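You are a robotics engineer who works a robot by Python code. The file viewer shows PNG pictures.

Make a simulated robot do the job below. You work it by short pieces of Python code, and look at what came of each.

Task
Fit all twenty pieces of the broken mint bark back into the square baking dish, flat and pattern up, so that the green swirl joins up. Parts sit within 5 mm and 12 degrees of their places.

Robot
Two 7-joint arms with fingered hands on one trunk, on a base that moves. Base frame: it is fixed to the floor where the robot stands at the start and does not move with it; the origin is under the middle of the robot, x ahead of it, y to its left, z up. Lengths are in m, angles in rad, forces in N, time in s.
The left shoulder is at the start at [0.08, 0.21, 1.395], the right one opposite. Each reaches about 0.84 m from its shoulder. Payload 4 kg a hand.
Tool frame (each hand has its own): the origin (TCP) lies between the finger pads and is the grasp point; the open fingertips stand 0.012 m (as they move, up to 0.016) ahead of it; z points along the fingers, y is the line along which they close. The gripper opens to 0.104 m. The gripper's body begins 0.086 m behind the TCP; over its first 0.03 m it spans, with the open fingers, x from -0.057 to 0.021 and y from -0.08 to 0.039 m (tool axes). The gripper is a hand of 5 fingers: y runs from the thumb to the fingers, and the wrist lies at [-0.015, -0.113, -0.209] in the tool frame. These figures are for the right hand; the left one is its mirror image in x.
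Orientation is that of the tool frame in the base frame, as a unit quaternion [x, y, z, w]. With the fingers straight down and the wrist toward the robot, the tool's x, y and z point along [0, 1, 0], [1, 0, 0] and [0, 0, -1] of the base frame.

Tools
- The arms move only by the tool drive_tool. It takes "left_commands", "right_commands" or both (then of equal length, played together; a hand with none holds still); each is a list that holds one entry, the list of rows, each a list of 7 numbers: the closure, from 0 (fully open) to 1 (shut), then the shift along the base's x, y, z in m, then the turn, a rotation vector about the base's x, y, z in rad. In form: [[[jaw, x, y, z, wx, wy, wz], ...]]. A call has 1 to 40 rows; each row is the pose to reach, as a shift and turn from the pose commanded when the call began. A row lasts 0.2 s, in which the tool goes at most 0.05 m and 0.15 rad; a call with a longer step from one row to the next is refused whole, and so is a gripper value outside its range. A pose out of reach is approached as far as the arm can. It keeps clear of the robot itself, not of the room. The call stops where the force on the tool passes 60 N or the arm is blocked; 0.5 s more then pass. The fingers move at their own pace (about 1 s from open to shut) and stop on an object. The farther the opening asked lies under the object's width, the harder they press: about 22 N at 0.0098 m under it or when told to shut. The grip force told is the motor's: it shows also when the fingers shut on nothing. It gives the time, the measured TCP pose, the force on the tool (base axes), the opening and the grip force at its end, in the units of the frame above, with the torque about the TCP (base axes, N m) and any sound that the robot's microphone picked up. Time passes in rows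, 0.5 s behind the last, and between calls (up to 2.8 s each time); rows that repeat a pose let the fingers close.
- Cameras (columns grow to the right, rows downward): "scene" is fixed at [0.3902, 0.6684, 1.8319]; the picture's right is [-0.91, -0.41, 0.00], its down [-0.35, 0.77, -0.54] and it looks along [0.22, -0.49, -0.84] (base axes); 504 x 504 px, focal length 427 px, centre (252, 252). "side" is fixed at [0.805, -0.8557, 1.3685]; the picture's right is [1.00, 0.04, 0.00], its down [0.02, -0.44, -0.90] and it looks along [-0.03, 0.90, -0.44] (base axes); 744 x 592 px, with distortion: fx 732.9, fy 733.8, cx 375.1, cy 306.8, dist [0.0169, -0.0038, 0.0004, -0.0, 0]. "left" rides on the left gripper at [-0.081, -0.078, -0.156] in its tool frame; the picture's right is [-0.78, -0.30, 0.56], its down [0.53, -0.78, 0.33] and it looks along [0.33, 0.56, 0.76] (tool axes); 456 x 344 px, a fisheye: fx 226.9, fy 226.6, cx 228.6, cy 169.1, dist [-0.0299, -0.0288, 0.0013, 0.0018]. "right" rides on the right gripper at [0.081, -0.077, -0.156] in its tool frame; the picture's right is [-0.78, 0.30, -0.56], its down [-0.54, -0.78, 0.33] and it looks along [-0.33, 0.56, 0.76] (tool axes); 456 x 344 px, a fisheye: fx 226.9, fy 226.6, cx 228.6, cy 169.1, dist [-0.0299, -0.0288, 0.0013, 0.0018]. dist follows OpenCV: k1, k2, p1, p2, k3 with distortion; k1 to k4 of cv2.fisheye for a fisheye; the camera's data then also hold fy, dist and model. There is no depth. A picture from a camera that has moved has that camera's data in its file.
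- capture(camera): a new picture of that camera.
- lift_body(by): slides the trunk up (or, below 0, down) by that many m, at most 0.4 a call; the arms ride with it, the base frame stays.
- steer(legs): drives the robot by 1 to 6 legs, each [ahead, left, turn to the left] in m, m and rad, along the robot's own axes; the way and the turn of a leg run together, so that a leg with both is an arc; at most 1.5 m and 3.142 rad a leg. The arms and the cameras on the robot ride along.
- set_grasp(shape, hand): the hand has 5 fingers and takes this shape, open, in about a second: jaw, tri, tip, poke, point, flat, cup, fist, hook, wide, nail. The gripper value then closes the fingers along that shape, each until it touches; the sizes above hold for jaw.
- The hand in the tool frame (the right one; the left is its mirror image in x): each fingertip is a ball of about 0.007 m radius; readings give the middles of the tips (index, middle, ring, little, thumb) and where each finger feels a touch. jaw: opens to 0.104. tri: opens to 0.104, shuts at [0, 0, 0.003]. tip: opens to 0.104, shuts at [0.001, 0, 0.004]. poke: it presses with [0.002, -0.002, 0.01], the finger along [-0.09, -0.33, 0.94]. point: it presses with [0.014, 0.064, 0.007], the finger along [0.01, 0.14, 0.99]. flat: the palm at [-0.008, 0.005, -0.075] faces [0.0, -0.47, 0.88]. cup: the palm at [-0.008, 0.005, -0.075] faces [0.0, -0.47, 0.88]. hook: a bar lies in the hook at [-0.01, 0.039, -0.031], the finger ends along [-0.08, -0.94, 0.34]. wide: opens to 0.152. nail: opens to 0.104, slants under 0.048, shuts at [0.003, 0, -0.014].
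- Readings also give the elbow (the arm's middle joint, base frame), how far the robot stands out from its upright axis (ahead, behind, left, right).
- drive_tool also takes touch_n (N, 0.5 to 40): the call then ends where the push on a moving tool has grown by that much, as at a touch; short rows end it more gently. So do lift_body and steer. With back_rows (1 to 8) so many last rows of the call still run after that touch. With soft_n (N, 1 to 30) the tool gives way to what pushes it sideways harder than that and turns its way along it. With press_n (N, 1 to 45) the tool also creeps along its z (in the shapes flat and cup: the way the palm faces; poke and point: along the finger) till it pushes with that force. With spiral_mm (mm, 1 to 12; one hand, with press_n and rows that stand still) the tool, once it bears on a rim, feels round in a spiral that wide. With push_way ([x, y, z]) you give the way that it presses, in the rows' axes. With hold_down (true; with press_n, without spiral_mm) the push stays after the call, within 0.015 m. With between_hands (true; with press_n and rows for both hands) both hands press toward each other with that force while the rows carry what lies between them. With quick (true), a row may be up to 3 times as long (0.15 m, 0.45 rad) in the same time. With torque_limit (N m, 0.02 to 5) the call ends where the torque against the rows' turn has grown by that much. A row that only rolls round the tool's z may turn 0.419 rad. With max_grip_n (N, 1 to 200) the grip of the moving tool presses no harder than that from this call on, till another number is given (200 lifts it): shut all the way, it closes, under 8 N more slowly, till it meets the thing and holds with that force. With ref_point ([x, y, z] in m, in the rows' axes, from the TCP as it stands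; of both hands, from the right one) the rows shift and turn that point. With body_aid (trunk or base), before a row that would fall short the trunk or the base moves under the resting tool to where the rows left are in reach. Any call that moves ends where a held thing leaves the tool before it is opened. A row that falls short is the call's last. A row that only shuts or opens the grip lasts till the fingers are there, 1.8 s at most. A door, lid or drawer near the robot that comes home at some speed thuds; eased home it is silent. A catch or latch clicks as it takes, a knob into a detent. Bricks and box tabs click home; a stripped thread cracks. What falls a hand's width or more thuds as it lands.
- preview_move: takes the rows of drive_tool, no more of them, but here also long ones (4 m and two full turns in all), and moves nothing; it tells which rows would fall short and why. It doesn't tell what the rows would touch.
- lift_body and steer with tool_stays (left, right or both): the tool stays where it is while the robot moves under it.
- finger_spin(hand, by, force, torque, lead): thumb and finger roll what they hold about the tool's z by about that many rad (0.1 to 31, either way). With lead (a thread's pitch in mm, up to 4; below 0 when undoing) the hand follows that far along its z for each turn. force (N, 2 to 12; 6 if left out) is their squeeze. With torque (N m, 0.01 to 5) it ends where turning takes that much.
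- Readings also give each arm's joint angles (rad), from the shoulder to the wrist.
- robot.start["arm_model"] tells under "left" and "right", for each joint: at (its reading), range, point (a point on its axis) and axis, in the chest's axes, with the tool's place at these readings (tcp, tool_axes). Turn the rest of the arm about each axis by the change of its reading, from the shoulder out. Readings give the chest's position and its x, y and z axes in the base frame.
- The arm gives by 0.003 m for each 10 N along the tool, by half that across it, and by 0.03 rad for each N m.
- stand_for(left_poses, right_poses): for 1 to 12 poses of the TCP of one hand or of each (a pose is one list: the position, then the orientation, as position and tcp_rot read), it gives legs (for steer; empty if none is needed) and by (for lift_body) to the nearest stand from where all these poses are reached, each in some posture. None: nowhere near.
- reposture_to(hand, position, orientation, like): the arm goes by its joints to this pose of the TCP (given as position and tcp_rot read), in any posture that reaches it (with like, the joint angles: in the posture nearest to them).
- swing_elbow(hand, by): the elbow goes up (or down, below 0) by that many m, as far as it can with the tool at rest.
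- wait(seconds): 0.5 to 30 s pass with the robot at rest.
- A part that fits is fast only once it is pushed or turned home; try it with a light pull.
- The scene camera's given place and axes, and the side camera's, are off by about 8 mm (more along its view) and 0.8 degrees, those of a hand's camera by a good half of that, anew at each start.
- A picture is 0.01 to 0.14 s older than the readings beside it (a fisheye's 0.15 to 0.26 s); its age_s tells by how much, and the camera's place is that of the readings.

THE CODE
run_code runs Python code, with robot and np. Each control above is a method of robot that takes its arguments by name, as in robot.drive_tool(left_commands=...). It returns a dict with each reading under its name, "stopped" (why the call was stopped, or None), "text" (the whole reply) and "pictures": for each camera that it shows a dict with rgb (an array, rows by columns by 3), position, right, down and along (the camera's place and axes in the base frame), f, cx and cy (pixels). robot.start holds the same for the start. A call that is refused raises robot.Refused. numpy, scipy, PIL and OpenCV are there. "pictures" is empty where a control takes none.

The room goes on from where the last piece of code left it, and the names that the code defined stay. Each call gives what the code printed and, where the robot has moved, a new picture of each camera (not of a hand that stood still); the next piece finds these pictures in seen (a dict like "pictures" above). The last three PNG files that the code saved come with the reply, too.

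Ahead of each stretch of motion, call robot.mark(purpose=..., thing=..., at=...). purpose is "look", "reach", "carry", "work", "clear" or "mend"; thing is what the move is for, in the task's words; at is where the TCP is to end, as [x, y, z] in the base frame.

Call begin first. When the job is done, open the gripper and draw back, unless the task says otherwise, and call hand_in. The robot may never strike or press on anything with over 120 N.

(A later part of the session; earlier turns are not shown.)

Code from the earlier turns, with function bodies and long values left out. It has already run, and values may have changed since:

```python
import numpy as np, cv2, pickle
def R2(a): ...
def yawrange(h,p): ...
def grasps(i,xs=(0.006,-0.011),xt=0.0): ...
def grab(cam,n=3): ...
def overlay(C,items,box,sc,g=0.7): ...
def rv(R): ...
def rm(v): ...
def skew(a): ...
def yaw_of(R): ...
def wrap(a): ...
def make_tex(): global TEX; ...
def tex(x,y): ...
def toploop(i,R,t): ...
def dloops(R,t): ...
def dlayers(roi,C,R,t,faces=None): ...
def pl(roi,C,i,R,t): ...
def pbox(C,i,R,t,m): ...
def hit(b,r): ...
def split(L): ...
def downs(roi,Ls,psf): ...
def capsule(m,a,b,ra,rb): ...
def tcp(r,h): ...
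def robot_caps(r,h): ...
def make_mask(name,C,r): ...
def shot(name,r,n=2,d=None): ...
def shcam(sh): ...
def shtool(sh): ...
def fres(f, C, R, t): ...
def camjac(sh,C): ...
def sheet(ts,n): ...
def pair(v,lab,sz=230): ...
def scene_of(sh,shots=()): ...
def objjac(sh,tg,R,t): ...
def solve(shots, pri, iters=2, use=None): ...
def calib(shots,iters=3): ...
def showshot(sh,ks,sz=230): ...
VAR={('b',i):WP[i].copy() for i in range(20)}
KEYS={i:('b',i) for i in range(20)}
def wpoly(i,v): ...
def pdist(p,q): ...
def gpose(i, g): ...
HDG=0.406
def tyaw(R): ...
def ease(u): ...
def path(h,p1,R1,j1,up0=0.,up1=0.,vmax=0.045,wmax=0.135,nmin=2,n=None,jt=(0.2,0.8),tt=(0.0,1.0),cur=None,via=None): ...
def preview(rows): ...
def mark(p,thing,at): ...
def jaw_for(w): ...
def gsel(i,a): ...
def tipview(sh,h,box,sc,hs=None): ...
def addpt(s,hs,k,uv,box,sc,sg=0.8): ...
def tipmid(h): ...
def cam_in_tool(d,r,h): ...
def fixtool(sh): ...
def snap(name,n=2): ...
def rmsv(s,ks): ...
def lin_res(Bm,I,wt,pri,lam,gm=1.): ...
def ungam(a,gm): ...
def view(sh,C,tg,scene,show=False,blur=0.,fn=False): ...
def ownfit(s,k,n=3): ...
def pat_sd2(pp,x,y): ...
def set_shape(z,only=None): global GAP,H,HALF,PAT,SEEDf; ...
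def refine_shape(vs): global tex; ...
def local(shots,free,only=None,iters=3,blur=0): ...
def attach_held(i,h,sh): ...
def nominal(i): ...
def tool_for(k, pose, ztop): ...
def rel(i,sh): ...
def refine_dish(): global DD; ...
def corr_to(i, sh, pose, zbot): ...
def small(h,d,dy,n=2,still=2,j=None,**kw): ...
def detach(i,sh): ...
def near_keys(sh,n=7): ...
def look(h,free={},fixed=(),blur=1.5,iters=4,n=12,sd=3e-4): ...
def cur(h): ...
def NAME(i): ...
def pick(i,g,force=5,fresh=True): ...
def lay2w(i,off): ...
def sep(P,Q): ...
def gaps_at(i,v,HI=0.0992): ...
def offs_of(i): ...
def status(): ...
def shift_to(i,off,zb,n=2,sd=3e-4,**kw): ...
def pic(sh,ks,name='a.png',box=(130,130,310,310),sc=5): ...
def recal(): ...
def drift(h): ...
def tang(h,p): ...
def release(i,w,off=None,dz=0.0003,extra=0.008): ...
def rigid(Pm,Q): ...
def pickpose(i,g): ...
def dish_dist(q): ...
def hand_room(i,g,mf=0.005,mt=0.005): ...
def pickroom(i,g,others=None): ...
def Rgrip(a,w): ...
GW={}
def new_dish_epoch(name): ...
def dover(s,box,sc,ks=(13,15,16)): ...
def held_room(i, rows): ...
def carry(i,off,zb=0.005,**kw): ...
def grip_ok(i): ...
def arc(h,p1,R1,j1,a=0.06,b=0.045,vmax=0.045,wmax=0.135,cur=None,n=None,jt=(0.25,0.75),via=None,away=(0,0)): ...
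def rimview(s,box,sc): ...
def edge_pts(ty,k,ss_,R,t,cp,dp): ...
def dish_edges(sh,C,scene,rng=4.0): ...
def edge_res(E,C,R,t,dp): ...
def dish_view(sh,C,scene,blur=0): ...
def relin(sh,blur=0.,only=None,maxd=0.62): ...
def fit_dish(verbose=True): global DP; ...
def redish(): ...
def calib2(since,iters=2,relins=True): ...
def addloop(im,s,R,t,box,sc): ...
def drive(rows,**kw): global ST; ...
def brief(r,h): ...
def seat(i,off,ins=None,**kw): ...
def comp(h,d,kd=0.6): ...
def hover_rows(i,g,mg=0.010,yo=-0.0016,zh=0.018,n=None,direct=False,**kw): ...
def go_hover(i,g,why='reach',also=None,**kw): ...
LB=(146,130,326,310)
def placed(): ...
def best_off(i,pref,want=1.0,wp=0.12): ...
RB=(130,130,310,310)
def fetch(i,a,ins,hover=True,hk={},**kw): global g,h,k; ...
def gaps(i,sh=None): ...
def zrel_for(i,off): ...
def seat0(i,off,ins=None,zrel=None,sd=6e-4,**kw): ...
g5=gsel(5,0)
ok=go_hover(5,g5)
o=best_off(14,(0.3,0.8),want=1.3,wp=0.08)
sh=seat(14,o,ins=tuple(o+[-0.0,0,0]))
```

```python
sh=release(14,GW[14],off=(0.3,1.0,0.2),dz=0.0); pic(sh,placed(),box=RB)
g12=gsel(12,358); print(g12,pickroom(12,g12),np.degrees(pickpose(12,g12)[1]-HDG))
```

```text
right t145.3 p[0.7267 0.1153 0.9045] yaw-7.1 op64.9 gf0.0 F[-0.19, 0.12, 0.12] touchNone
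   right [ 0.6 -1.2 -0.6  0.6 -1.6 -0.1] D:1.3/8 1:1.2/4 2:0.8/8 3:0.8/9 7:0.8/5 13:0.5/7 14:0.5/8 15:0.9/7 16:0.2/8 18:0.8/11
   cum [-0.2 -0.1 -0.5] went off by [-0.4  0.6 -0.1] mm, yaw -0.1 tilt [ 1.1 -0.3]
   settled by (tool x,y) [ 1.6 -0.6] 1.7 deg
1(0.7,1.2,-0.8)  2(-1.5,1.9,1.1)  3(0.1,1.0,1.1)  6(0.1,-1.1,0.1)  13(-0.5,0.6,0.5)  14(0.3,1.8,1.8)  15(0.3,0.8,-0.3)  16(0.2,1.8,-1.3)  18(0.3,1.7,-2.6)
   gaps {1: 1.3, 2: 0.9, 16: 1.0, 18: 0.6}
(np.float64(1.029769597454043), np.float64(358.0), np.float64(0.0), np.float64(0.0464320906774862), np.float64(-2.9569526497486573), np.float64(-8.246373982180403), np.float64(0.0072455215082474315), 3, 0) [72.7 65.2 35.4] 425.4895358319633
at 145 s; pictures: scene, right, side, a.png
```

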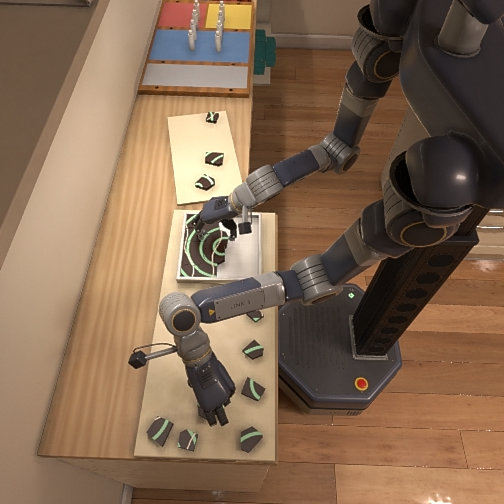

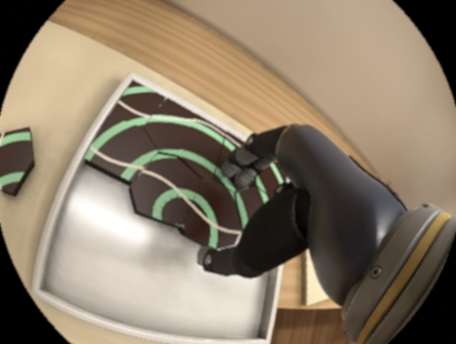

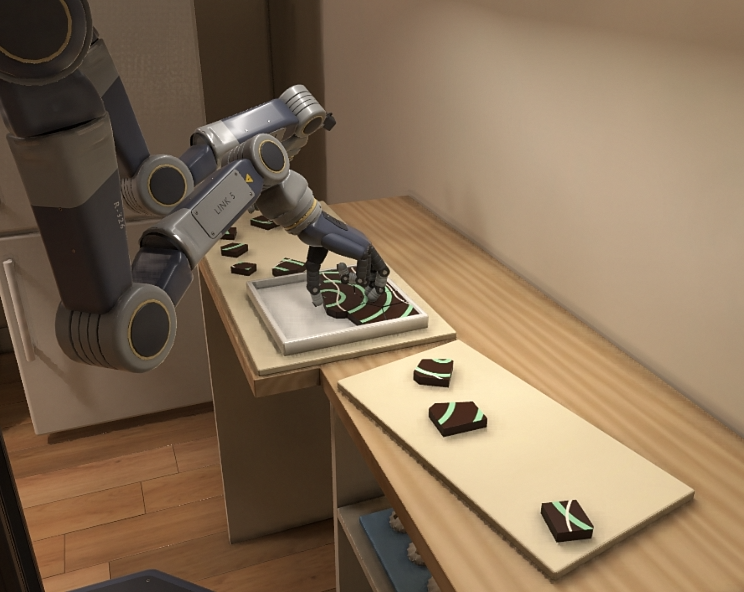

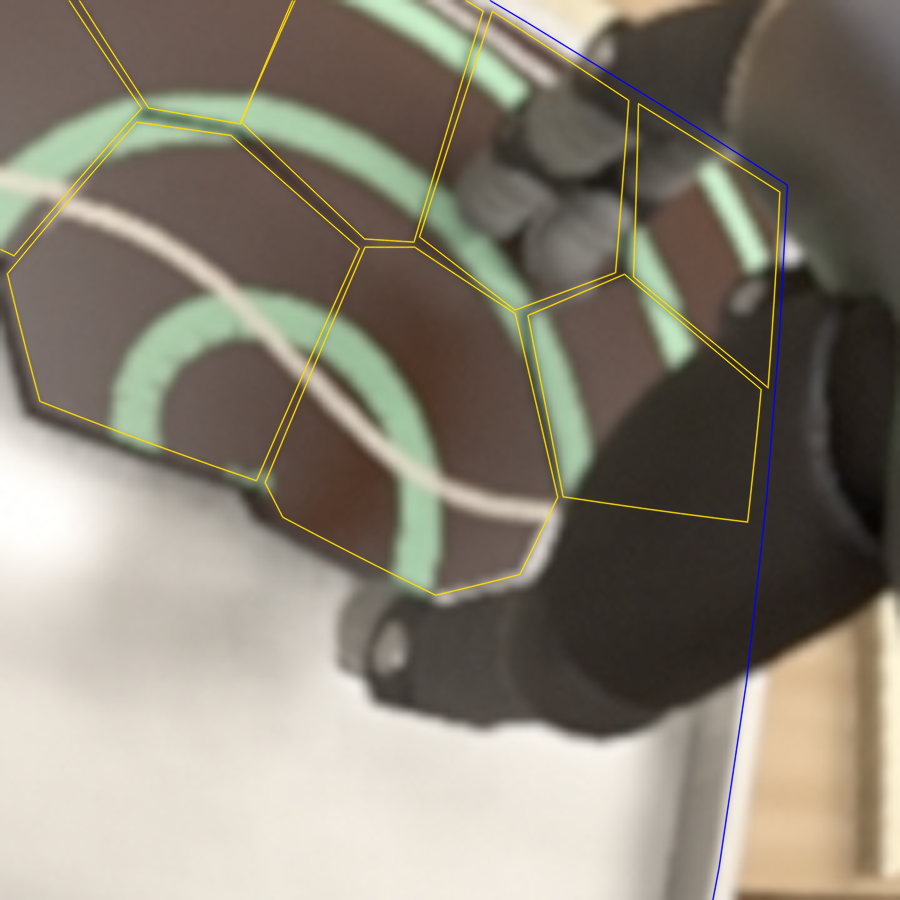

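```python
ok=go_hover(12,g12); print(ok)
if ok:
    look('right',{KEYS[12]:[5e-4,5e-4,0.02]})
    o=best_off(5,(-1.8,-0.3),want=1.8)
    sh=fetch(5,g5,tuple(o),hover=False)
```

```text
right t148.6 p[ 0.852  -0.0545  0.9028] yaw65.3 op54.9 gf0.1 F[-0.09, 0.08, 0.19] touchNone
True
   right [-1.1  0.5 -0.8  2.5  0.4  1.2] D:1.4/8 1:0.7/11 2:0.5/7 3:0.6/6 6:0.5/15 12:0.2/12 13:0.2/5 14:0.4/7 15:0.6/6 16:0.6/6 17:0.8/14 18:0.3/7
   cum [-0.2 -0.4 -0.9] went off by [-0.1 -0.4 -0.7] mm, yaw -0.1 tilt [0.5 1. ]
   aim [-4.4 -0.   0. ] {2: 1.3, 3: 5.6, 'left': 1.4}
   left [ 1.7  0.1  1.  -1.5  0.7  1. ] 0:0.7/7 4:0.7/9 5:0.4/10 10:0.5/11
   pick shift [ -1.4   0.2 -16.3] [ 0.1 -0.2 -0.4] w 48.1
left t151.2 p[0.5446 0.5033 0.8863] yaw120.3 op43.7 gf6.5 F[-0.07, -0.34, 0.32] touch[-0.6, -0.3, -0.2]
   left [ 0.4 -0.2  2.3 -1.6  1.1 -1.1] 0:0.9/7 4:0.7/7 5:0.8/12 10:1.4/11
   piece moved [-2.2  1.3 -0.3]
in hand [ 0.1 -0.5  2.6]
   touch under the tips [-0.6 -0.3 -0.2]
   rows 20 room on the way 7.4 mm
left t155.8 p[0.657  0.1851 0.909 ] yaw1.2 op44.0 gf6.1 F[-0.38, -0.09, -0.28] touch[-0.9, 0.5, -0.1]
   left [-0.5 -0.3  1.3 -0.9  0.7 -0.9] D:1.3/8 1:0.8/9 2:0.4/11 3:0.3/8 5:0.4/7 6:0.4/8 11:0.8/8 13:0.5/7 14:0.6/10 15:0.5/7 16:0.4/7 18:0.6/9
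   cum [-1.1 -1.  -0.4] went off by [-1.6  0.1 -1.1] mm, yaw -0.1 tilt [ 0.9 -0.3]
piece 5 off (-6.0, -0.4) mm, 0.2 deg; bottom 1.8 mm over the rim; tilt [0.3 0.4] in hand [-0.3 -0.5  2.7]
   gaps {2: 2.0, 3: 7.4, 'left': 1.8}
1(0.0,0.7,-1.2)  2(-1.4,1.8,1.2)  3(0.4,0.9,0.9)  6(0.1,-0.8,0.1)  13(-0.5,0.4,0.4)  14(0.6,1.9,1.8)  15(0.2,0.8,-0.9)  16(0.3,1.9,-1.0)  18(0.7,2.0,-1.4)
at 156 s; pictures: scene, right, left, side, a.png
```

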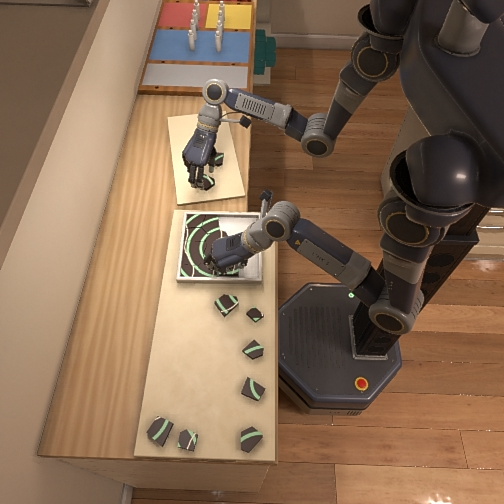

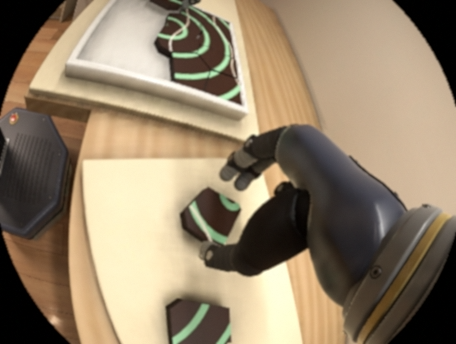

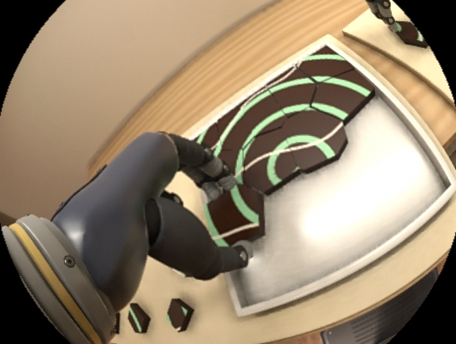

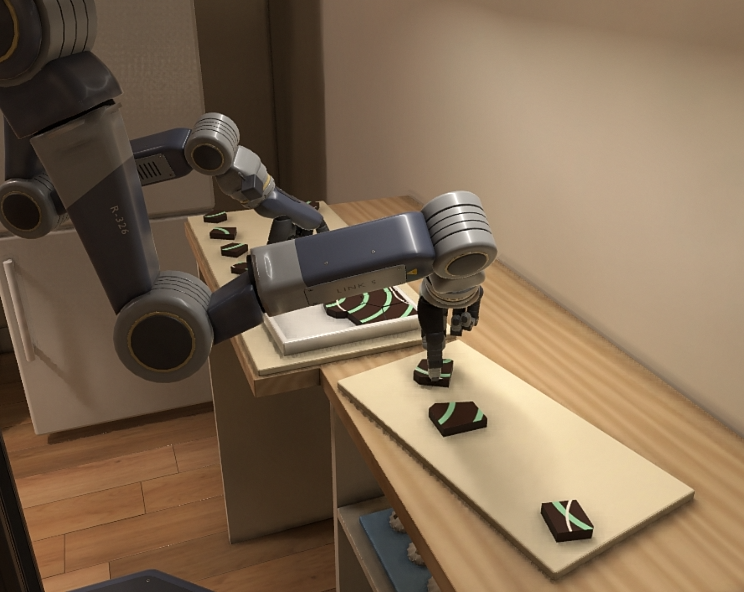

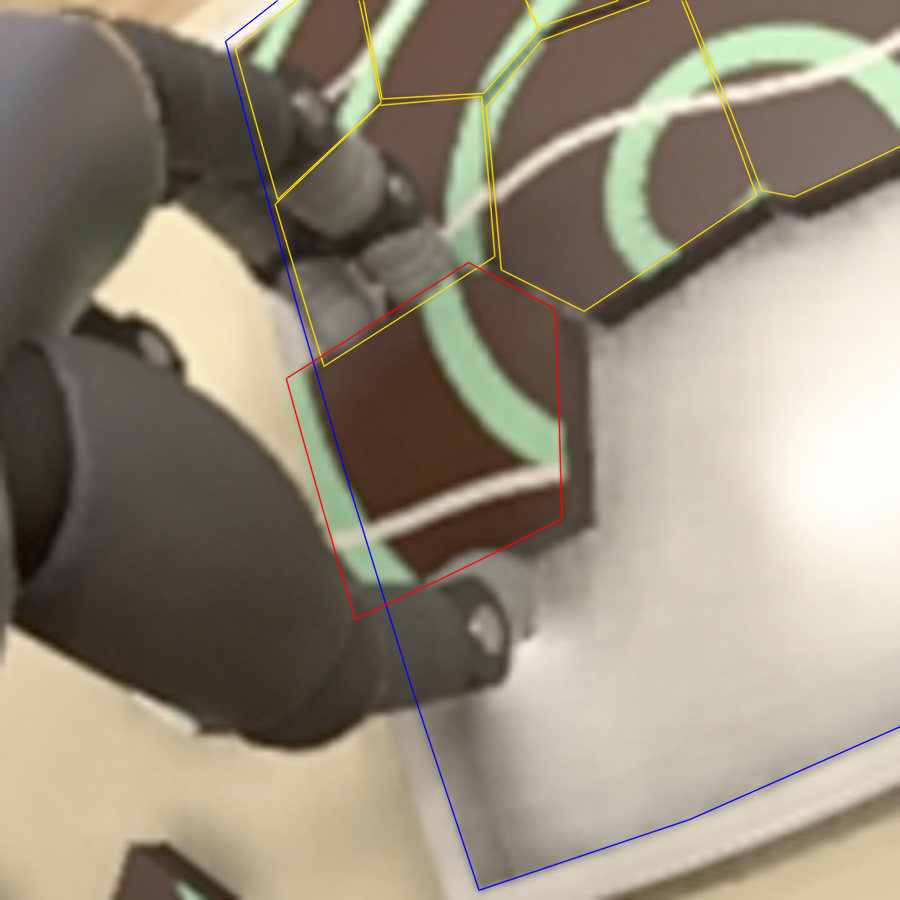

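```python
for o in [(0.5,0.8,0),(0,0.6,0),(-0.5,0.6,0),(-1,0.6,0),(0.5,1.0,1.0),(0.5,1,-1)]:
    print(o,{j:round(float(s)*1e3,1) for j,s in gaps_at(5,lay2w(5,o),0.0994).items()})
gaps(2); gaps(3); gaps(14); gaps(13); gaps(15); gaps(16)
import matplotlib
matplotlib.use('Agg')
import matplotlib.pyplot as plt
def plan_pic(extra={}):
    fig,ax=plt.subplots(figsize=(9,9)); D=VAR['D']
    def td(P): Q=(P-D[:2])@R2(D[2]); return np.c_[-Q[:,1],Q[:,0]]*1e3
    for j in range(20):
        P=td(wpoly(j,lay2w(j,(0,0,0)))); ax.plot(*np.vstack([P,P[:1]]).T,c='0.75',lw=0.7); ax.text(*P.mean(0),str(j))
        if KEYS[j][0]=='d':
            P=td(wpoly(j,VAR[KEYS[j]])); ax.fill(*P.T,c='brown',alpha=0.4,lw=0)
    for j,o in extra.items():
        P=td(wpoly(j,lay2w(j,o))); ax.fill(*P.T,c='b',alpha=0.3,lw=0)
    s=99.4; ax.plot([-s,s,s,-s,-s],[-s,-s,s,s,-s],'k',lw=0.8); ax.set_aspect('equal'); plt.tight_layout(); plt.savefig('plan.png',dpi=110); plt.close()
plan_pic({5:(0.3,0.8,0)})
```

```text
(0.5, 0.8, 0) {2: -0.7, 3: 0.8, 'left': 0.5}
(0, 0.6, 0) {2: -0.6, 3: 1.3, 'left': 0.7}
(-0.5, 0.6, 0) {2: -0.3, 3: 1.8, 'left': 0.7}
(-1, 0.6, 0) {2: -0.0, 3: 2.3, 'left': 0.7}
(0.5, 1.0, 1.0) {2: -0.4, 3: 1.1, 'left': -0.1}
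(0.5, 1, -1) {2: -0.7, 3: 0.4, 'left': -0.1}
   gaps {3: 0.9, 14: 0.7, 15: 2.2, 16: 2.1}
   gaps {2: 0.9, 13: 0.2, 15: 0.7, 'left': 0.2}
   gaps {1: 1.3, 2: 0.7, 16: 0.8, 18: 0.9}
   gaps {3: 0.2, 15: 0.4, 'far': 1.8, 'left': 0.9}
   gaps {2: 2.2, 3: 0.7, 13: 0.4, 16: 0.1, 'far': 1.0}
   gaps {2: 2.1, 14: 0.8, 15: 0.1, 18: 1.0, 'far': 0.9}
Traceback (most recent call last):
  File "code96", line 4, in <module>
    import matplotlib
ModuleNotFoundError: No module named 'matplotlib'
at 156 s; pictures: none, as the robot has not moved
```

```python
import cv2
def plan_pic(extra={},sc=4.4):
    im=np.full((920,920,3),255,np.uint8); D=VAR['D']
    def td(P): Q=(P-D[:2])@R2(D[2]); return (np.c_[460-Q[:,1]*1e3*sc,460-Q[:,0]*1e3*sc]*16).astype(np.int32)
    for j in range(20):
        if KEYS[j][0]=='d': cv2.fillPoly(im,[td(wpoly(j,VAR[KEYS[j]]))],(170,190,230),cv2.LINE_AA,4)
    for j,o in extra.items(): cv2.fillPoly(im,[td(wpoly(j,lay2w(j,o)))],(240,190,170),cv2.LINE_AA,4)
    for j in range(20):
        P=td(wpoly(j,lay2w(j,(0,0,0)))); cv2.polylines(im,[P],True,(90,90,90),1,cv2.LINE_AA,4); cv2.putText(im,str(j),tuple(int(v) for v in P.mean(0)/16),0,0.7,(0,0,0),2)
    s=int(99.4*sc); cv2.rectangle(im,(460-s,460-s),(460+s,460+s),(0,0,0),1); cv2.imwrite('plan.png',im)
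sh=seat(5,(0.5,0.5,0.3),ins=(-4.5,-0.2,0)); pic(sh,placed(),box=LB); plan_pic()
```

```text
release height 10.0
left t157.7 p[0.6625 0.1901 0.9038] yaw1.2 op44.0 gf6.2 F[-0.27, 0.02, 0.18] touch[0.3, -0.2, -0.2]
   mean F [-0.27, 0.02, 0.18]
   left [-0.9 -0.2  0.8  0.4 -0.7 -1.6] D:1.2/8 1:0.8/10 2:0.4/11 3:0.5/10 5:0.6/7 6:0.4/9 11:0.6/8 13:0.2/5 14:0.5/11 15:0.2/6 16:0.2/7 18:0.6/9
   cum [-0.5 -0.7  0.5] went off by [0.5 0.1 0.9] mm, yaw 0.1 tilt [ 0.9 -0.3]
piece 5 off (0.6, 0.7) mm, 0.3 deg; bottom -3.1 mm over the rim; tilt [0.5 0. ] | tool over rim (read) 10.1 in hand [-0.3 -0.6  2.7]
   gaps {2: -0.2, 3: 1.2, 'left': 0.6}
1(0.1,0.6,-1.2)  2(-1.0,1.4,1.0)  3(0.6,0.5,1.0)  6(0.1,-0.9,-0.0)  13(-0.6,0.4,1.0)  14(0.7,1.7,1.8)  15(0.3,0.8,-0.9)  16(0.4,2.0,-0.8)  18(0.9,2.0,-1.3)
at 158 s; pictures: scene, left, side, a.png, plan.png
```

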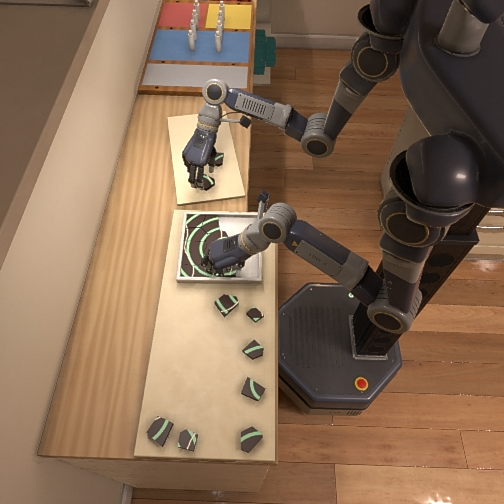

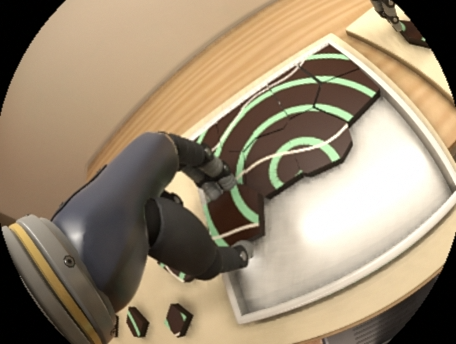

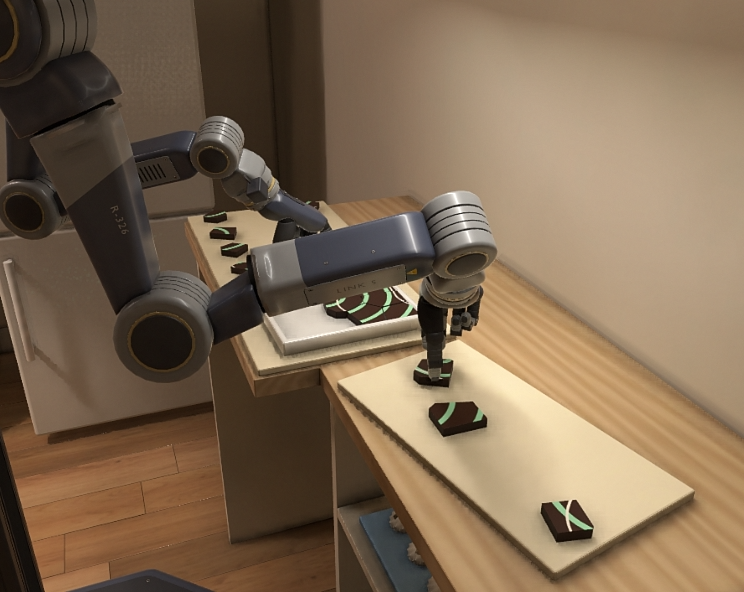

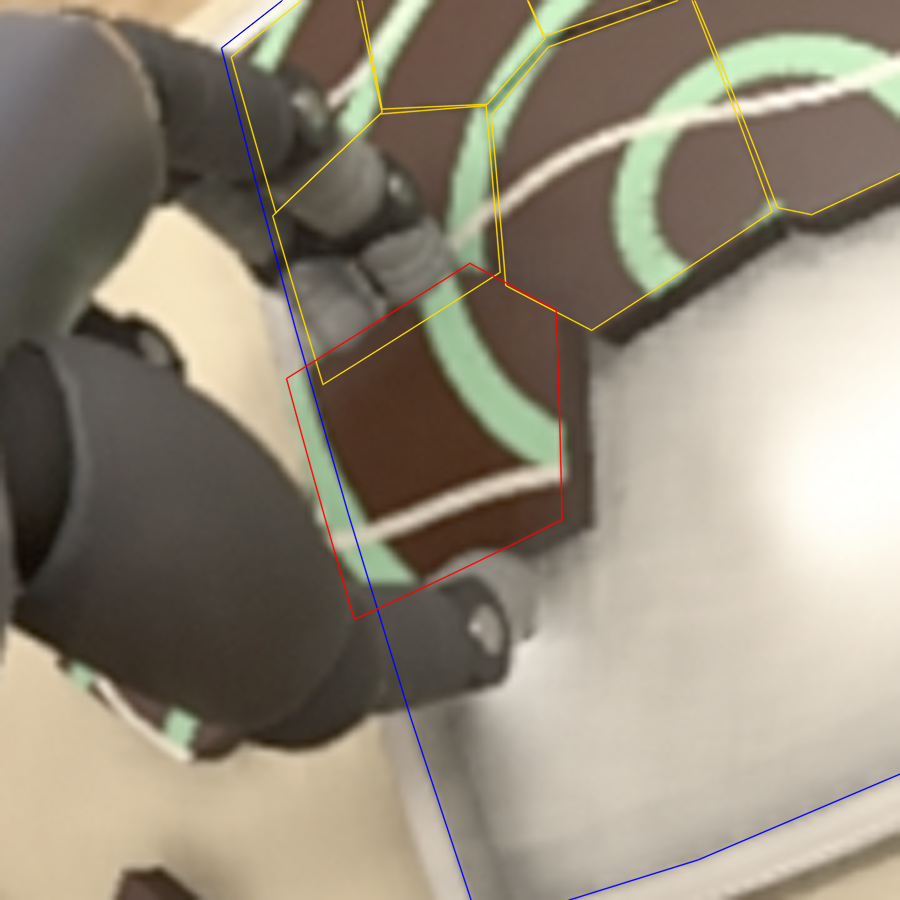

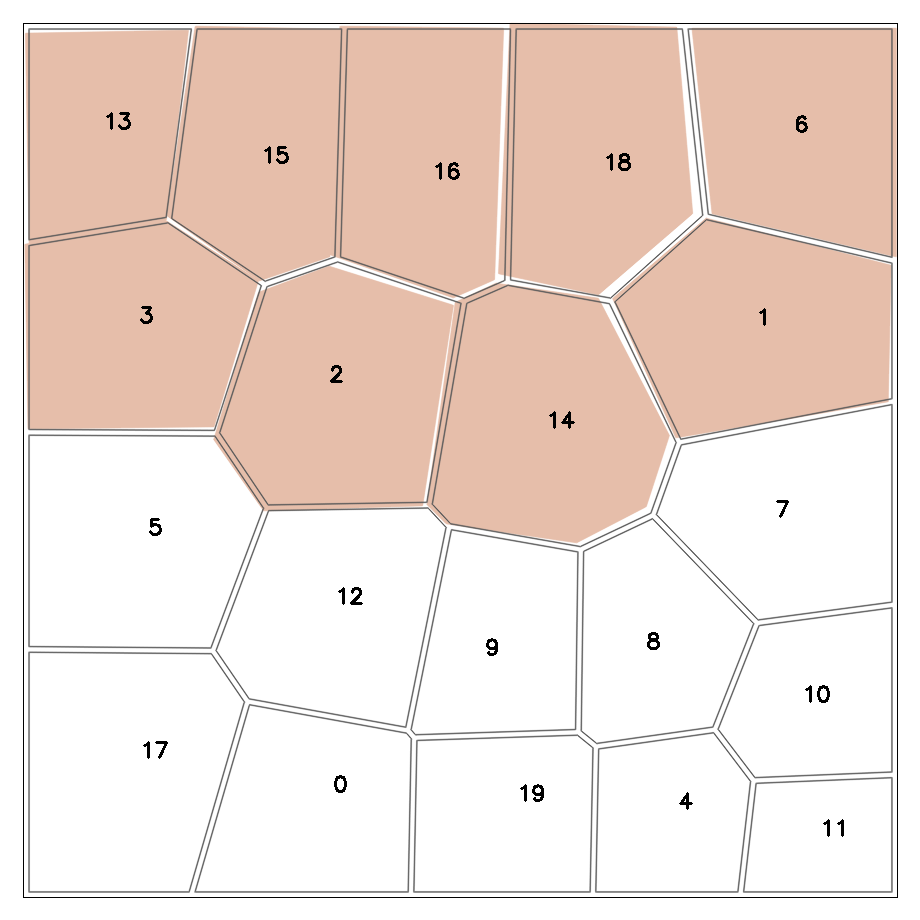

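```python
sh=release(5,GW[5],dz=0.0003); pic(sh,placed(),box=LB)
for a in (10,264): 
    g7=gsel(7,a); print(np.round(g7,3),pickroom(7,g7),np.degrees(wrap(pickpose(7,g7)[1]-HDG)))
```

```text
left t159.4 p[0.6625 0.19   0.9039] yaw1.2 op56.3 gf0.1 F[0.01, 0.19, 0.21] touchNone
   left [-0.9 -0.2  0.8  0.3 -0.1 -1.3] D:1.0/8 1:0.8/9 2:0.4/10 3:0.6/11 5:0.4/8 6:0.4/8 11:0.7/7 13:0.7/6 14:0.6/10 15:0.1/6 16:0.2/7 18:0.6/9
   cum [-0.4 -0.8  0.3] went off by [ 0.  -0.2 -0.2] mm, yaw 0.0 tilt [ 0.9 -0.3]
   settled by (tool x,y) [ 0.9 -0.5] 0.4 deg
1(0.1,0.6,-1.2)  2(-0.4,1.0,1.2)  3(1.0,0.5,0.5)  5(0.0,1.4,0.7)  6(0.2,-0.8,0.1)  13(-0.6,0.2,1.1)  14(0.8,1.5,1.4)  15(0.2,0.9,-0.7)  16(0.4,2.2,-0.6)  18(0.9,2.0,-1.3)
   gaps {2: 1.3, 3: 2.2, 'left': -0.2}
[ 0.087 10.     0.     0.043 -0.836 -2.422  0.011  1.     4.   ] [23.6 13.3 23.2] 136.71076301166056
[ 3.5540e+00  2.6400e+02 -2.0000e-03  5.2000e-02 -6.0000e+00 -1.3655e+01
  5.0000e-03  0.0000e+00  2.0000e+00] [64.2 79.5 29.9] 30.71076301166064
at 159 s; pictures: scene, left, side, a.png
```

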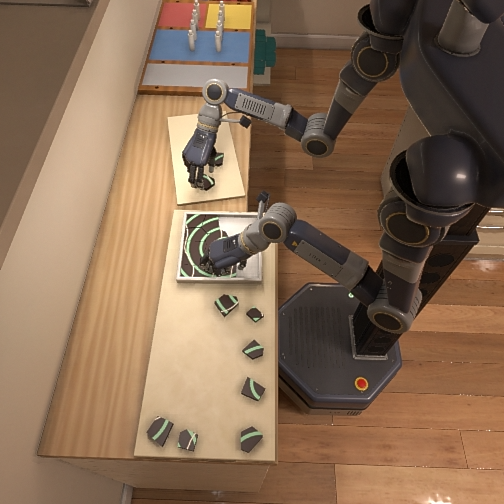

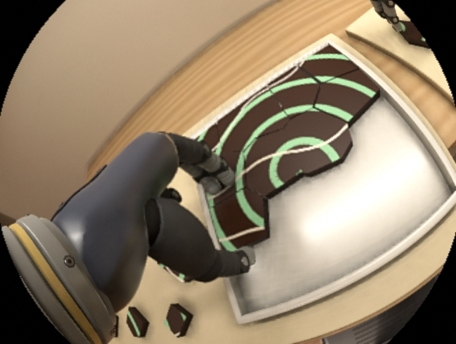

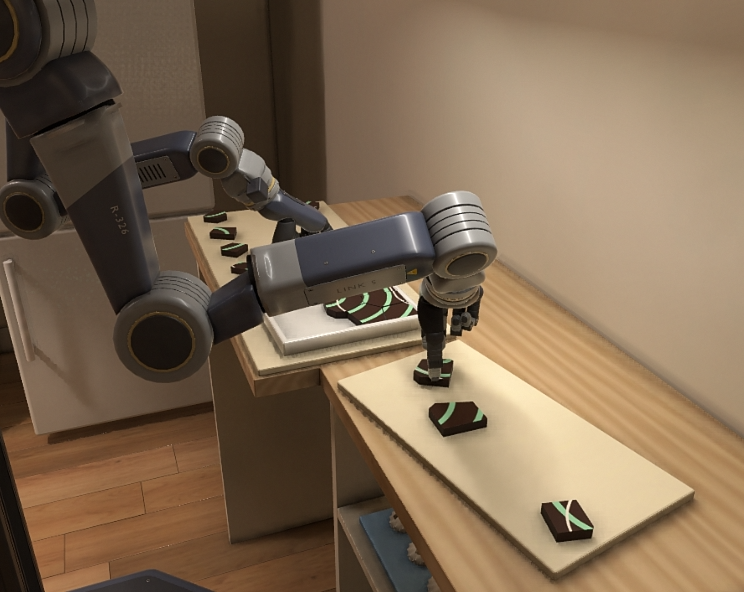

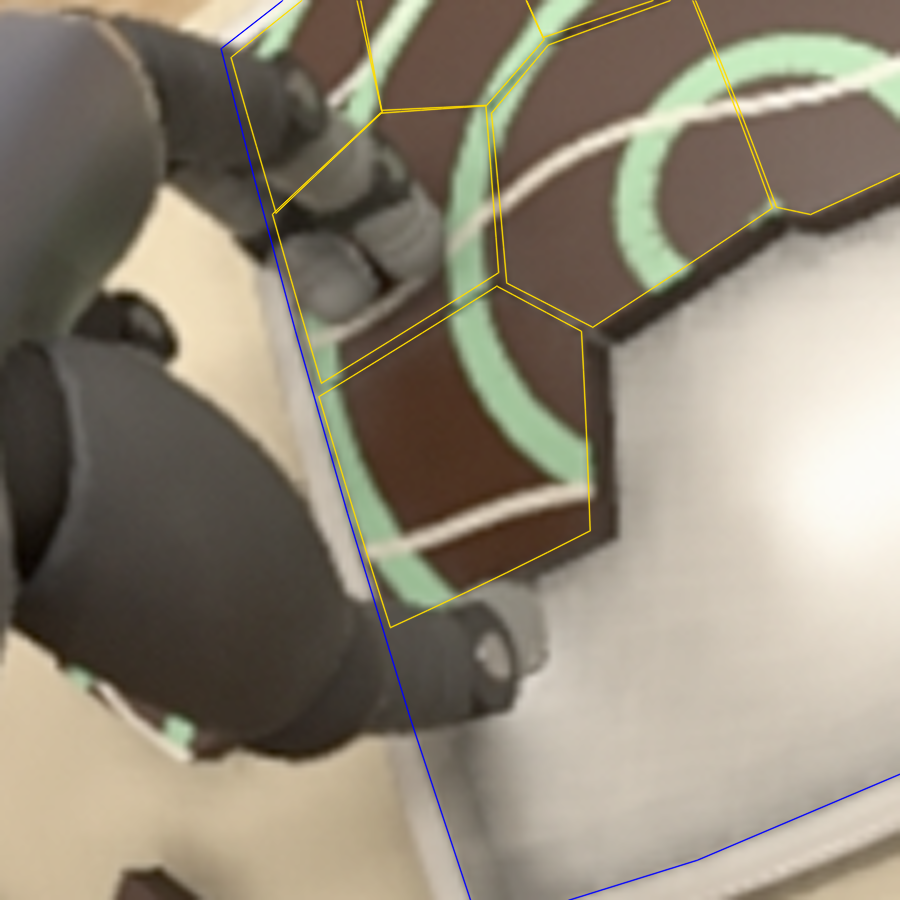

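```python
g7=gsel(7,10)
o=best_off(7,(-2.0,0.8),want=1.8)
sh=fetch(7,g7,tuple(o))
```

```text
aim [-2.   0.8  0. ] {1: 2.8, 14: 2.6, 'right': 2.1}
left t164.3 p[0.6202 0.2706 0.9017] yaw136.5 op51.4 gf0.0 F[-0.03, 0.15, -0.22] touchNone
   left [ 1.2  0.3  2.1  1.3  1.6 -0.7] D:0.5/8 2:0.5/8 3:0.7/8 5:0.2/7 7:0.1/9 9:0.5/9 10:0.5/7 13:0.6/9
   cum [ 1.9 -1.3  0.4] went off by [ 2.4 -0.5  0.1] mm, yaw -0.2 tilt [-0.9  1.2]
   pick shift [ -0.7  -0.8 -16. ] [-0.3 -0.2  0.3] w 43.1
left t166.8 p[0.6198 0.2704 0.8859] yaw137.0 op37.8 gf5.8 F[-0.37, 0.21, 0.13] touch[-1.0, 0.2, 0.0]
   left [ 2.2 -0.8  0.4  2.1  2.2  0.4] D:0.3/8 2:0.7/10 3:0.8/10 5:0.1/7 7:0.5/10 9:0.7/10 10:0.4/7 13:1.4/12
   cum [ 0.3 -0.9  0.3] went off by [-1.5  0.4 -0.2] mm, yaw 0.2 tilt [-0.9  0.7]
   piece moved [-0.3  0.6 -1.4]
in hand [-0.9  2.1  2. ]
   touch under the tips [-1.   0.2  0. ]
   rows 21 room on the way 7.2 mm
left t171.5 p[0.7228 0.056  0.9093] yaw12.8 op36.7 gf6.3 F[0.03, -0.6, -0.55] touch[-0.4, 0.8, 0.6]
   left [-0.6 -0.1  1.3  3.  -1.4 -1.6] D:1.1/8 1:0.6/7 6:0.2/7 7:0.3/6 12:0.6/13
   cum [-0.  -0.4 -0.2] went off by [-0.4  0.4 -0.6] mm, yaw 0.2 tilt [0.7 0.2]
piece 7 off (-2.8, 1.0) mm, 0.4 deg; bottom 2.3 mm over the rim; tilt [0.4 0. ] in hand [-1.   1.6  2.1]
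   gaps {1: 3.9, 14: 2.8, 'right': 2.3}
1(0.4,0.3,-0.8)  2(-0.6,1.2,1.4)  3(0.5,1.0,1.1)  5(0.0,1.6,0.5)  6(0.2,-1.0,0.0)  13(-0.5,0.1,0.5)  14(0.8,1.5,1.4)  15(0.2,0.9,-0.7)  16(0.4,2.2,-0.6)  18(0.9,2.0,-1.3)
at 172 s; pictures: scene, left, side, a.png
```

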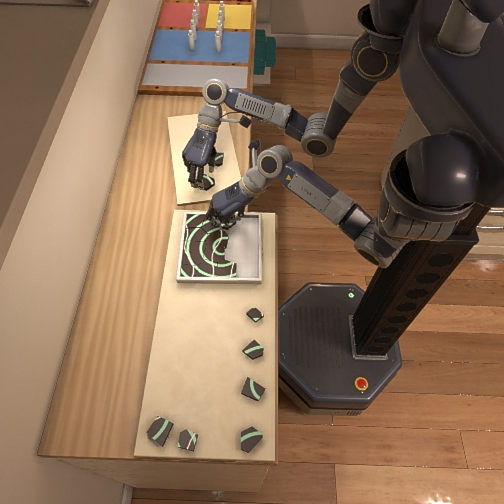

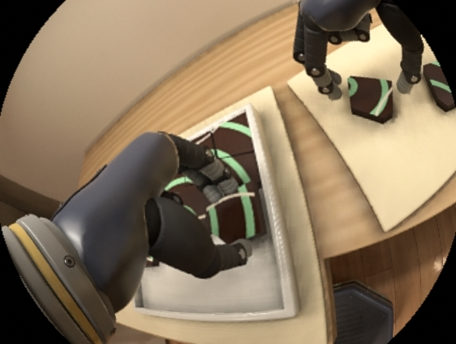

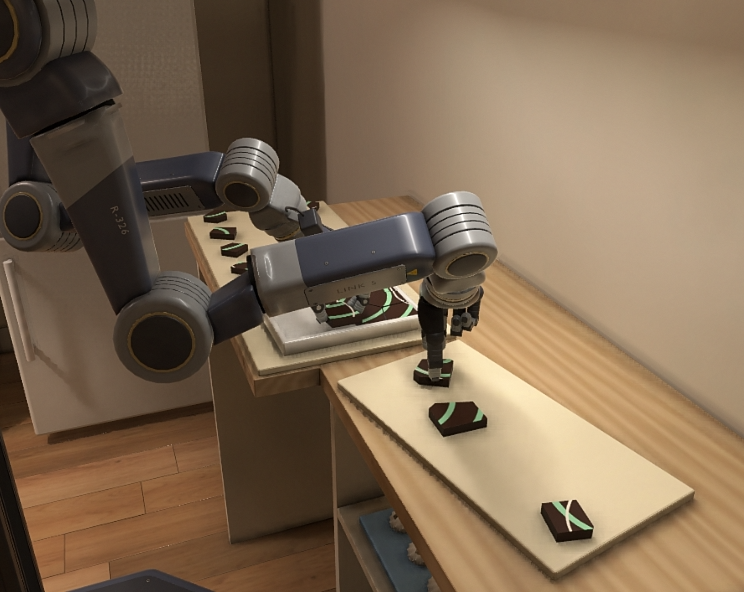

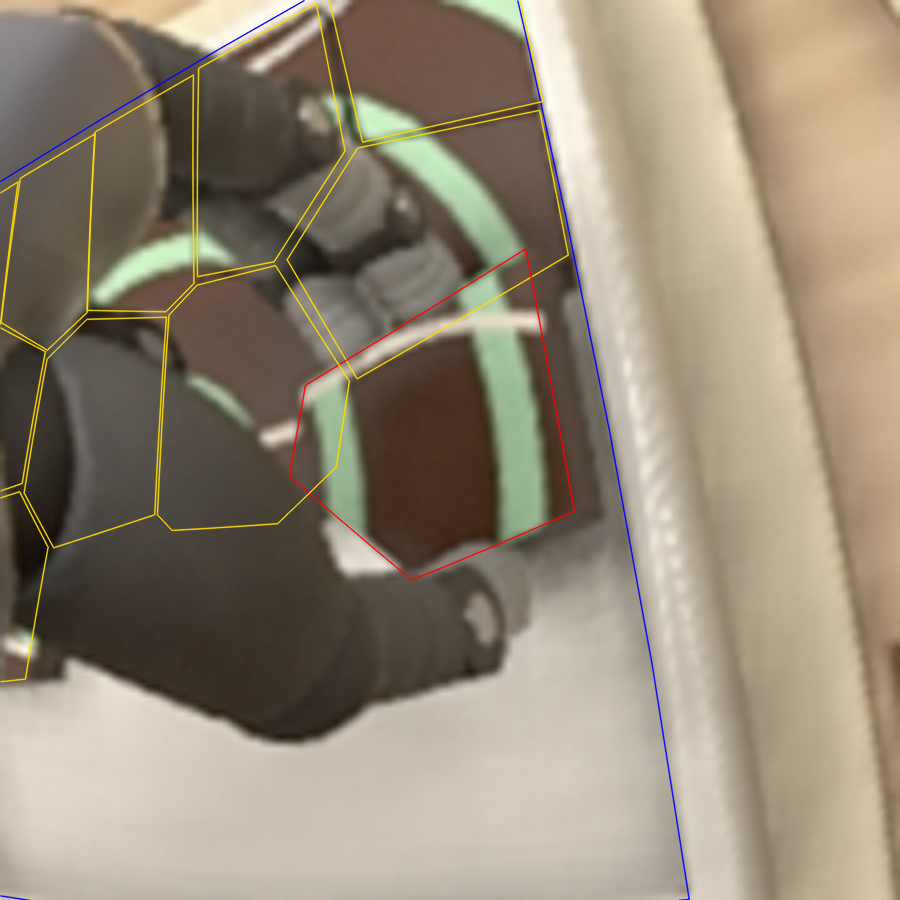

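```python
o=best_off(7,(1.3,-0.4),want=0.9)
sh=seat(7,o,ins=(-2.3,0.8,0)); pic(sh,placed(),box=LB)
```

```text
aim [ 0.9 -0.2 -0.6] {1: 0.9, 14: 2.5, 'right': 0.9}
   release height 10.0
left t173.4 p[0.7283 0.0559 0.9036] yaw12.0 op36.7 gf5.4 F[-0.39, 0.25, 0.0] touch[-1.3, -0.9, -0.3]
   mean F [-0.39, 0.25, 0.0]
   left [ 0.1 -0.7  0.3  3.2 -0.  -2.5] D:0.9/8 1:0.4/11 6:0.1/9 7:0.2/9 12:0.5/13
   cum [-0.3 -0.9 -0.2] went off by [-0.3 -0.7  0. ] mm, yaw -0.1 tilt [1.1 0.3]
piece 7 off (1.2, -0.3) mm, -0.3 deg; bottom -3.6 mm over the rim; tilt [ 0.  -0.1] | tool over rim (read) 9.9 in hand [-1.   1.5  2.1]
   gaps {1: 0.7, 14: 2.5, 'right': 1.0}
1(0.6,0.3,-0.6)  2(-0.6,1.2,1.4)  3(0.5,1.0,1.1)  5(0.0,1.6,0.5)  6(0.4,-1.1,-0.1)  13(-0.5,0.1,0.5)  14(0.8,1.5,1.4)  15(0.2,0.9,-0.7)  16(0.4,2.2,-0.6)  18(0.9,2.0,-1.3)
at 173 s; pictures: scene, left, side, a.png
```

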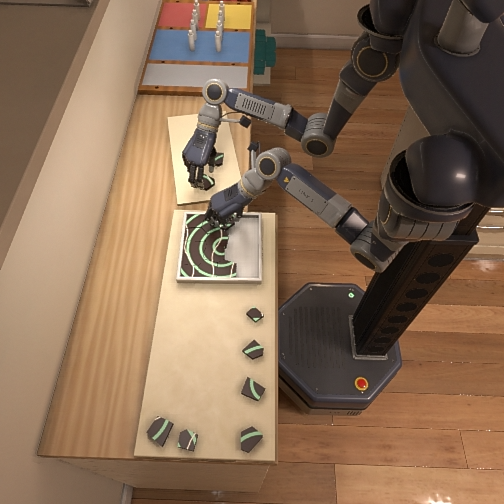

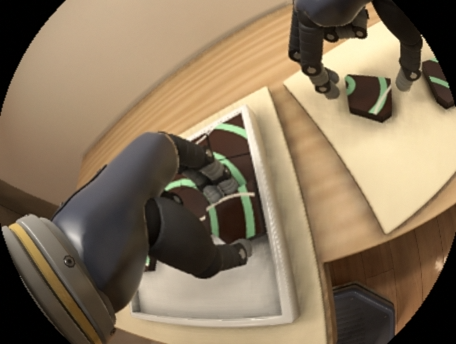

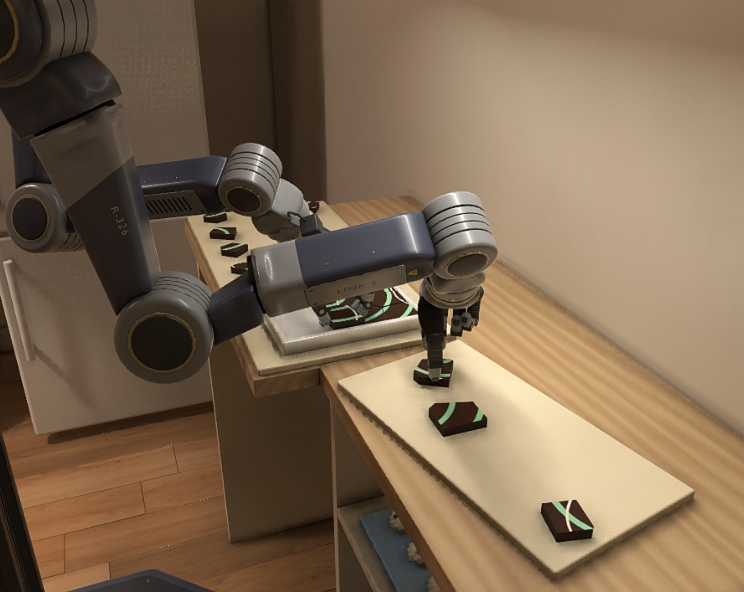

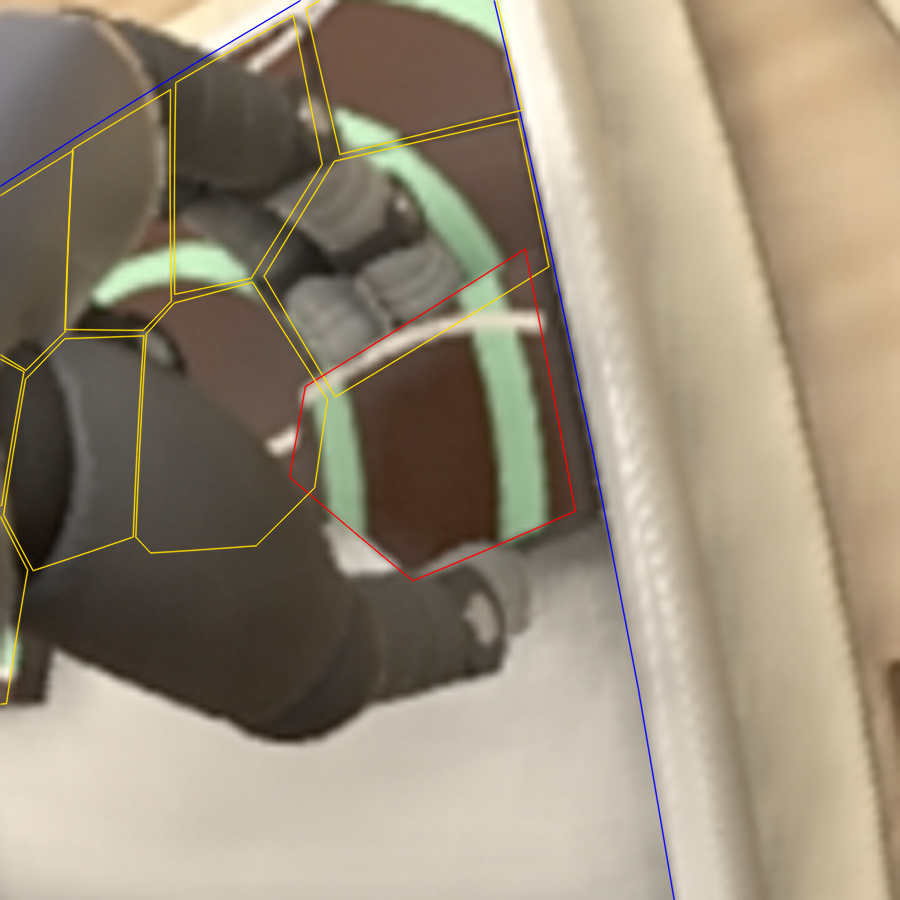

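```python
sh=release(7,GW[7],dz=0.0002); pic(sh,placed(),box=LB)
def opts(i,As):
    for a in As:
        gg=gsel(i,a); print(i,a,np.round(gg,3),pickroom(i,gg),'pick yaw %.0f'%np.degrees(wrap(pickpose(i,gg)[1]-HDG)))
opts(9,(352,268,84,180)); opts(8,(320,84,252,10))
```

```text
left t175.2 p[0.7283 0.0559 0.9038] yaw12.0 op50.7 gf0.2 F[0.2, -0.57, 0.23] touchNone
   left [ 0.2 -0.6  0.4  3.5  0.7 -2.4] D:0.9/8 1:1.0/9 6:0.2/8 7:0.1/9 12:0.5/13 14:0.5/6
   cum [-0.1 -0.8 -0.1] went off by [ 0.1 -0.   0.1] mm, yaw 0.0 tilt [1.1 0.3]
   settled by (tool x,y) [-0.3 -0.7] -0.5 deg
1(0.4,0.3,-0.2)  2(-0.6,1.2,1.4)  3(0.5,1.0,1.1)  5(0.0,1.6,0.5)  6(0.4,-1.1,-0.1)  7(0.7,-0.8,-0.8)  13(-0.5,0.1,0.5)  14(0.9,0.9,1.7)  15(0.2,0.9,-0.7)  16(0.4,2.2,-0.6)  18(0.9,2.0,-1.3)
   gaps {1: 1.0, 14: 2.4, 'right': 0.3}
9 352 [1.126e+00 3.520e+02 0.000e+00 4.400e-02 1.936e+00 9.880e+00 6.000e-03
 1.000e+00 4.000e+00] [282.  267.1 238. ] pick yaw 151
9 268 [ 9.460e-01  2.680e+02  0.000e+00  3.300e-02 -1.247e+00 -9.401e+00
  1.100e-02  0.000e+00  2.000e+00] [280.7  38.2  37. ] pick yaw 67
9 84 [9.340e-01 8.000e+01 0.000e+00 3.300e-02 1.401e+00 9.247e+00 1.400e-02
 2.000e+00 0.000e+00] [228.3  33.4 282.4] pick yaw -121
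9 180 [ 1.129e+00  1.800e+02  0.000e+00  4.400e-02 -1.880e+00 -9.936e+00
  9.000e-03  4.000e+00  1.000e+00] [232.1 248.5 270.3] pick yaw -21
8 320 [6.599e+00 3.200e+02 4.000e-03 4.500e-02 6.036e+00 9.340e-01 2.000e-03
 4.000e+00 1.000e+00] [350.  367.5 350. ] pick yaw 8
8 84 [ 3.7610e+00  8.4000e+01 -2.0000e-03  3.7000e-02 -5.2470e+00 -1.5524e+01
  5.0000e-03  0.0000e+00  3.0000e+00] [384.7 373.1 328.9] pick yaw 132
8 252 [4.8430e+00 2.5200e+02 3.0000e-03 3.6000e-02 3.5240e+00 1.7247e+01
 4.0000e-03 3.0000e+00 0.0000e+00] [ 40.8 322.6 381.6] pick yaw -60
8 10 [ 13.336  20.      0.      0.047  -5.331 -11.972   0.      5.      2.   ] [389.1 396.   37.5] pick yaw 68
at 175 s; pictures: scene, left, side, a.png
```

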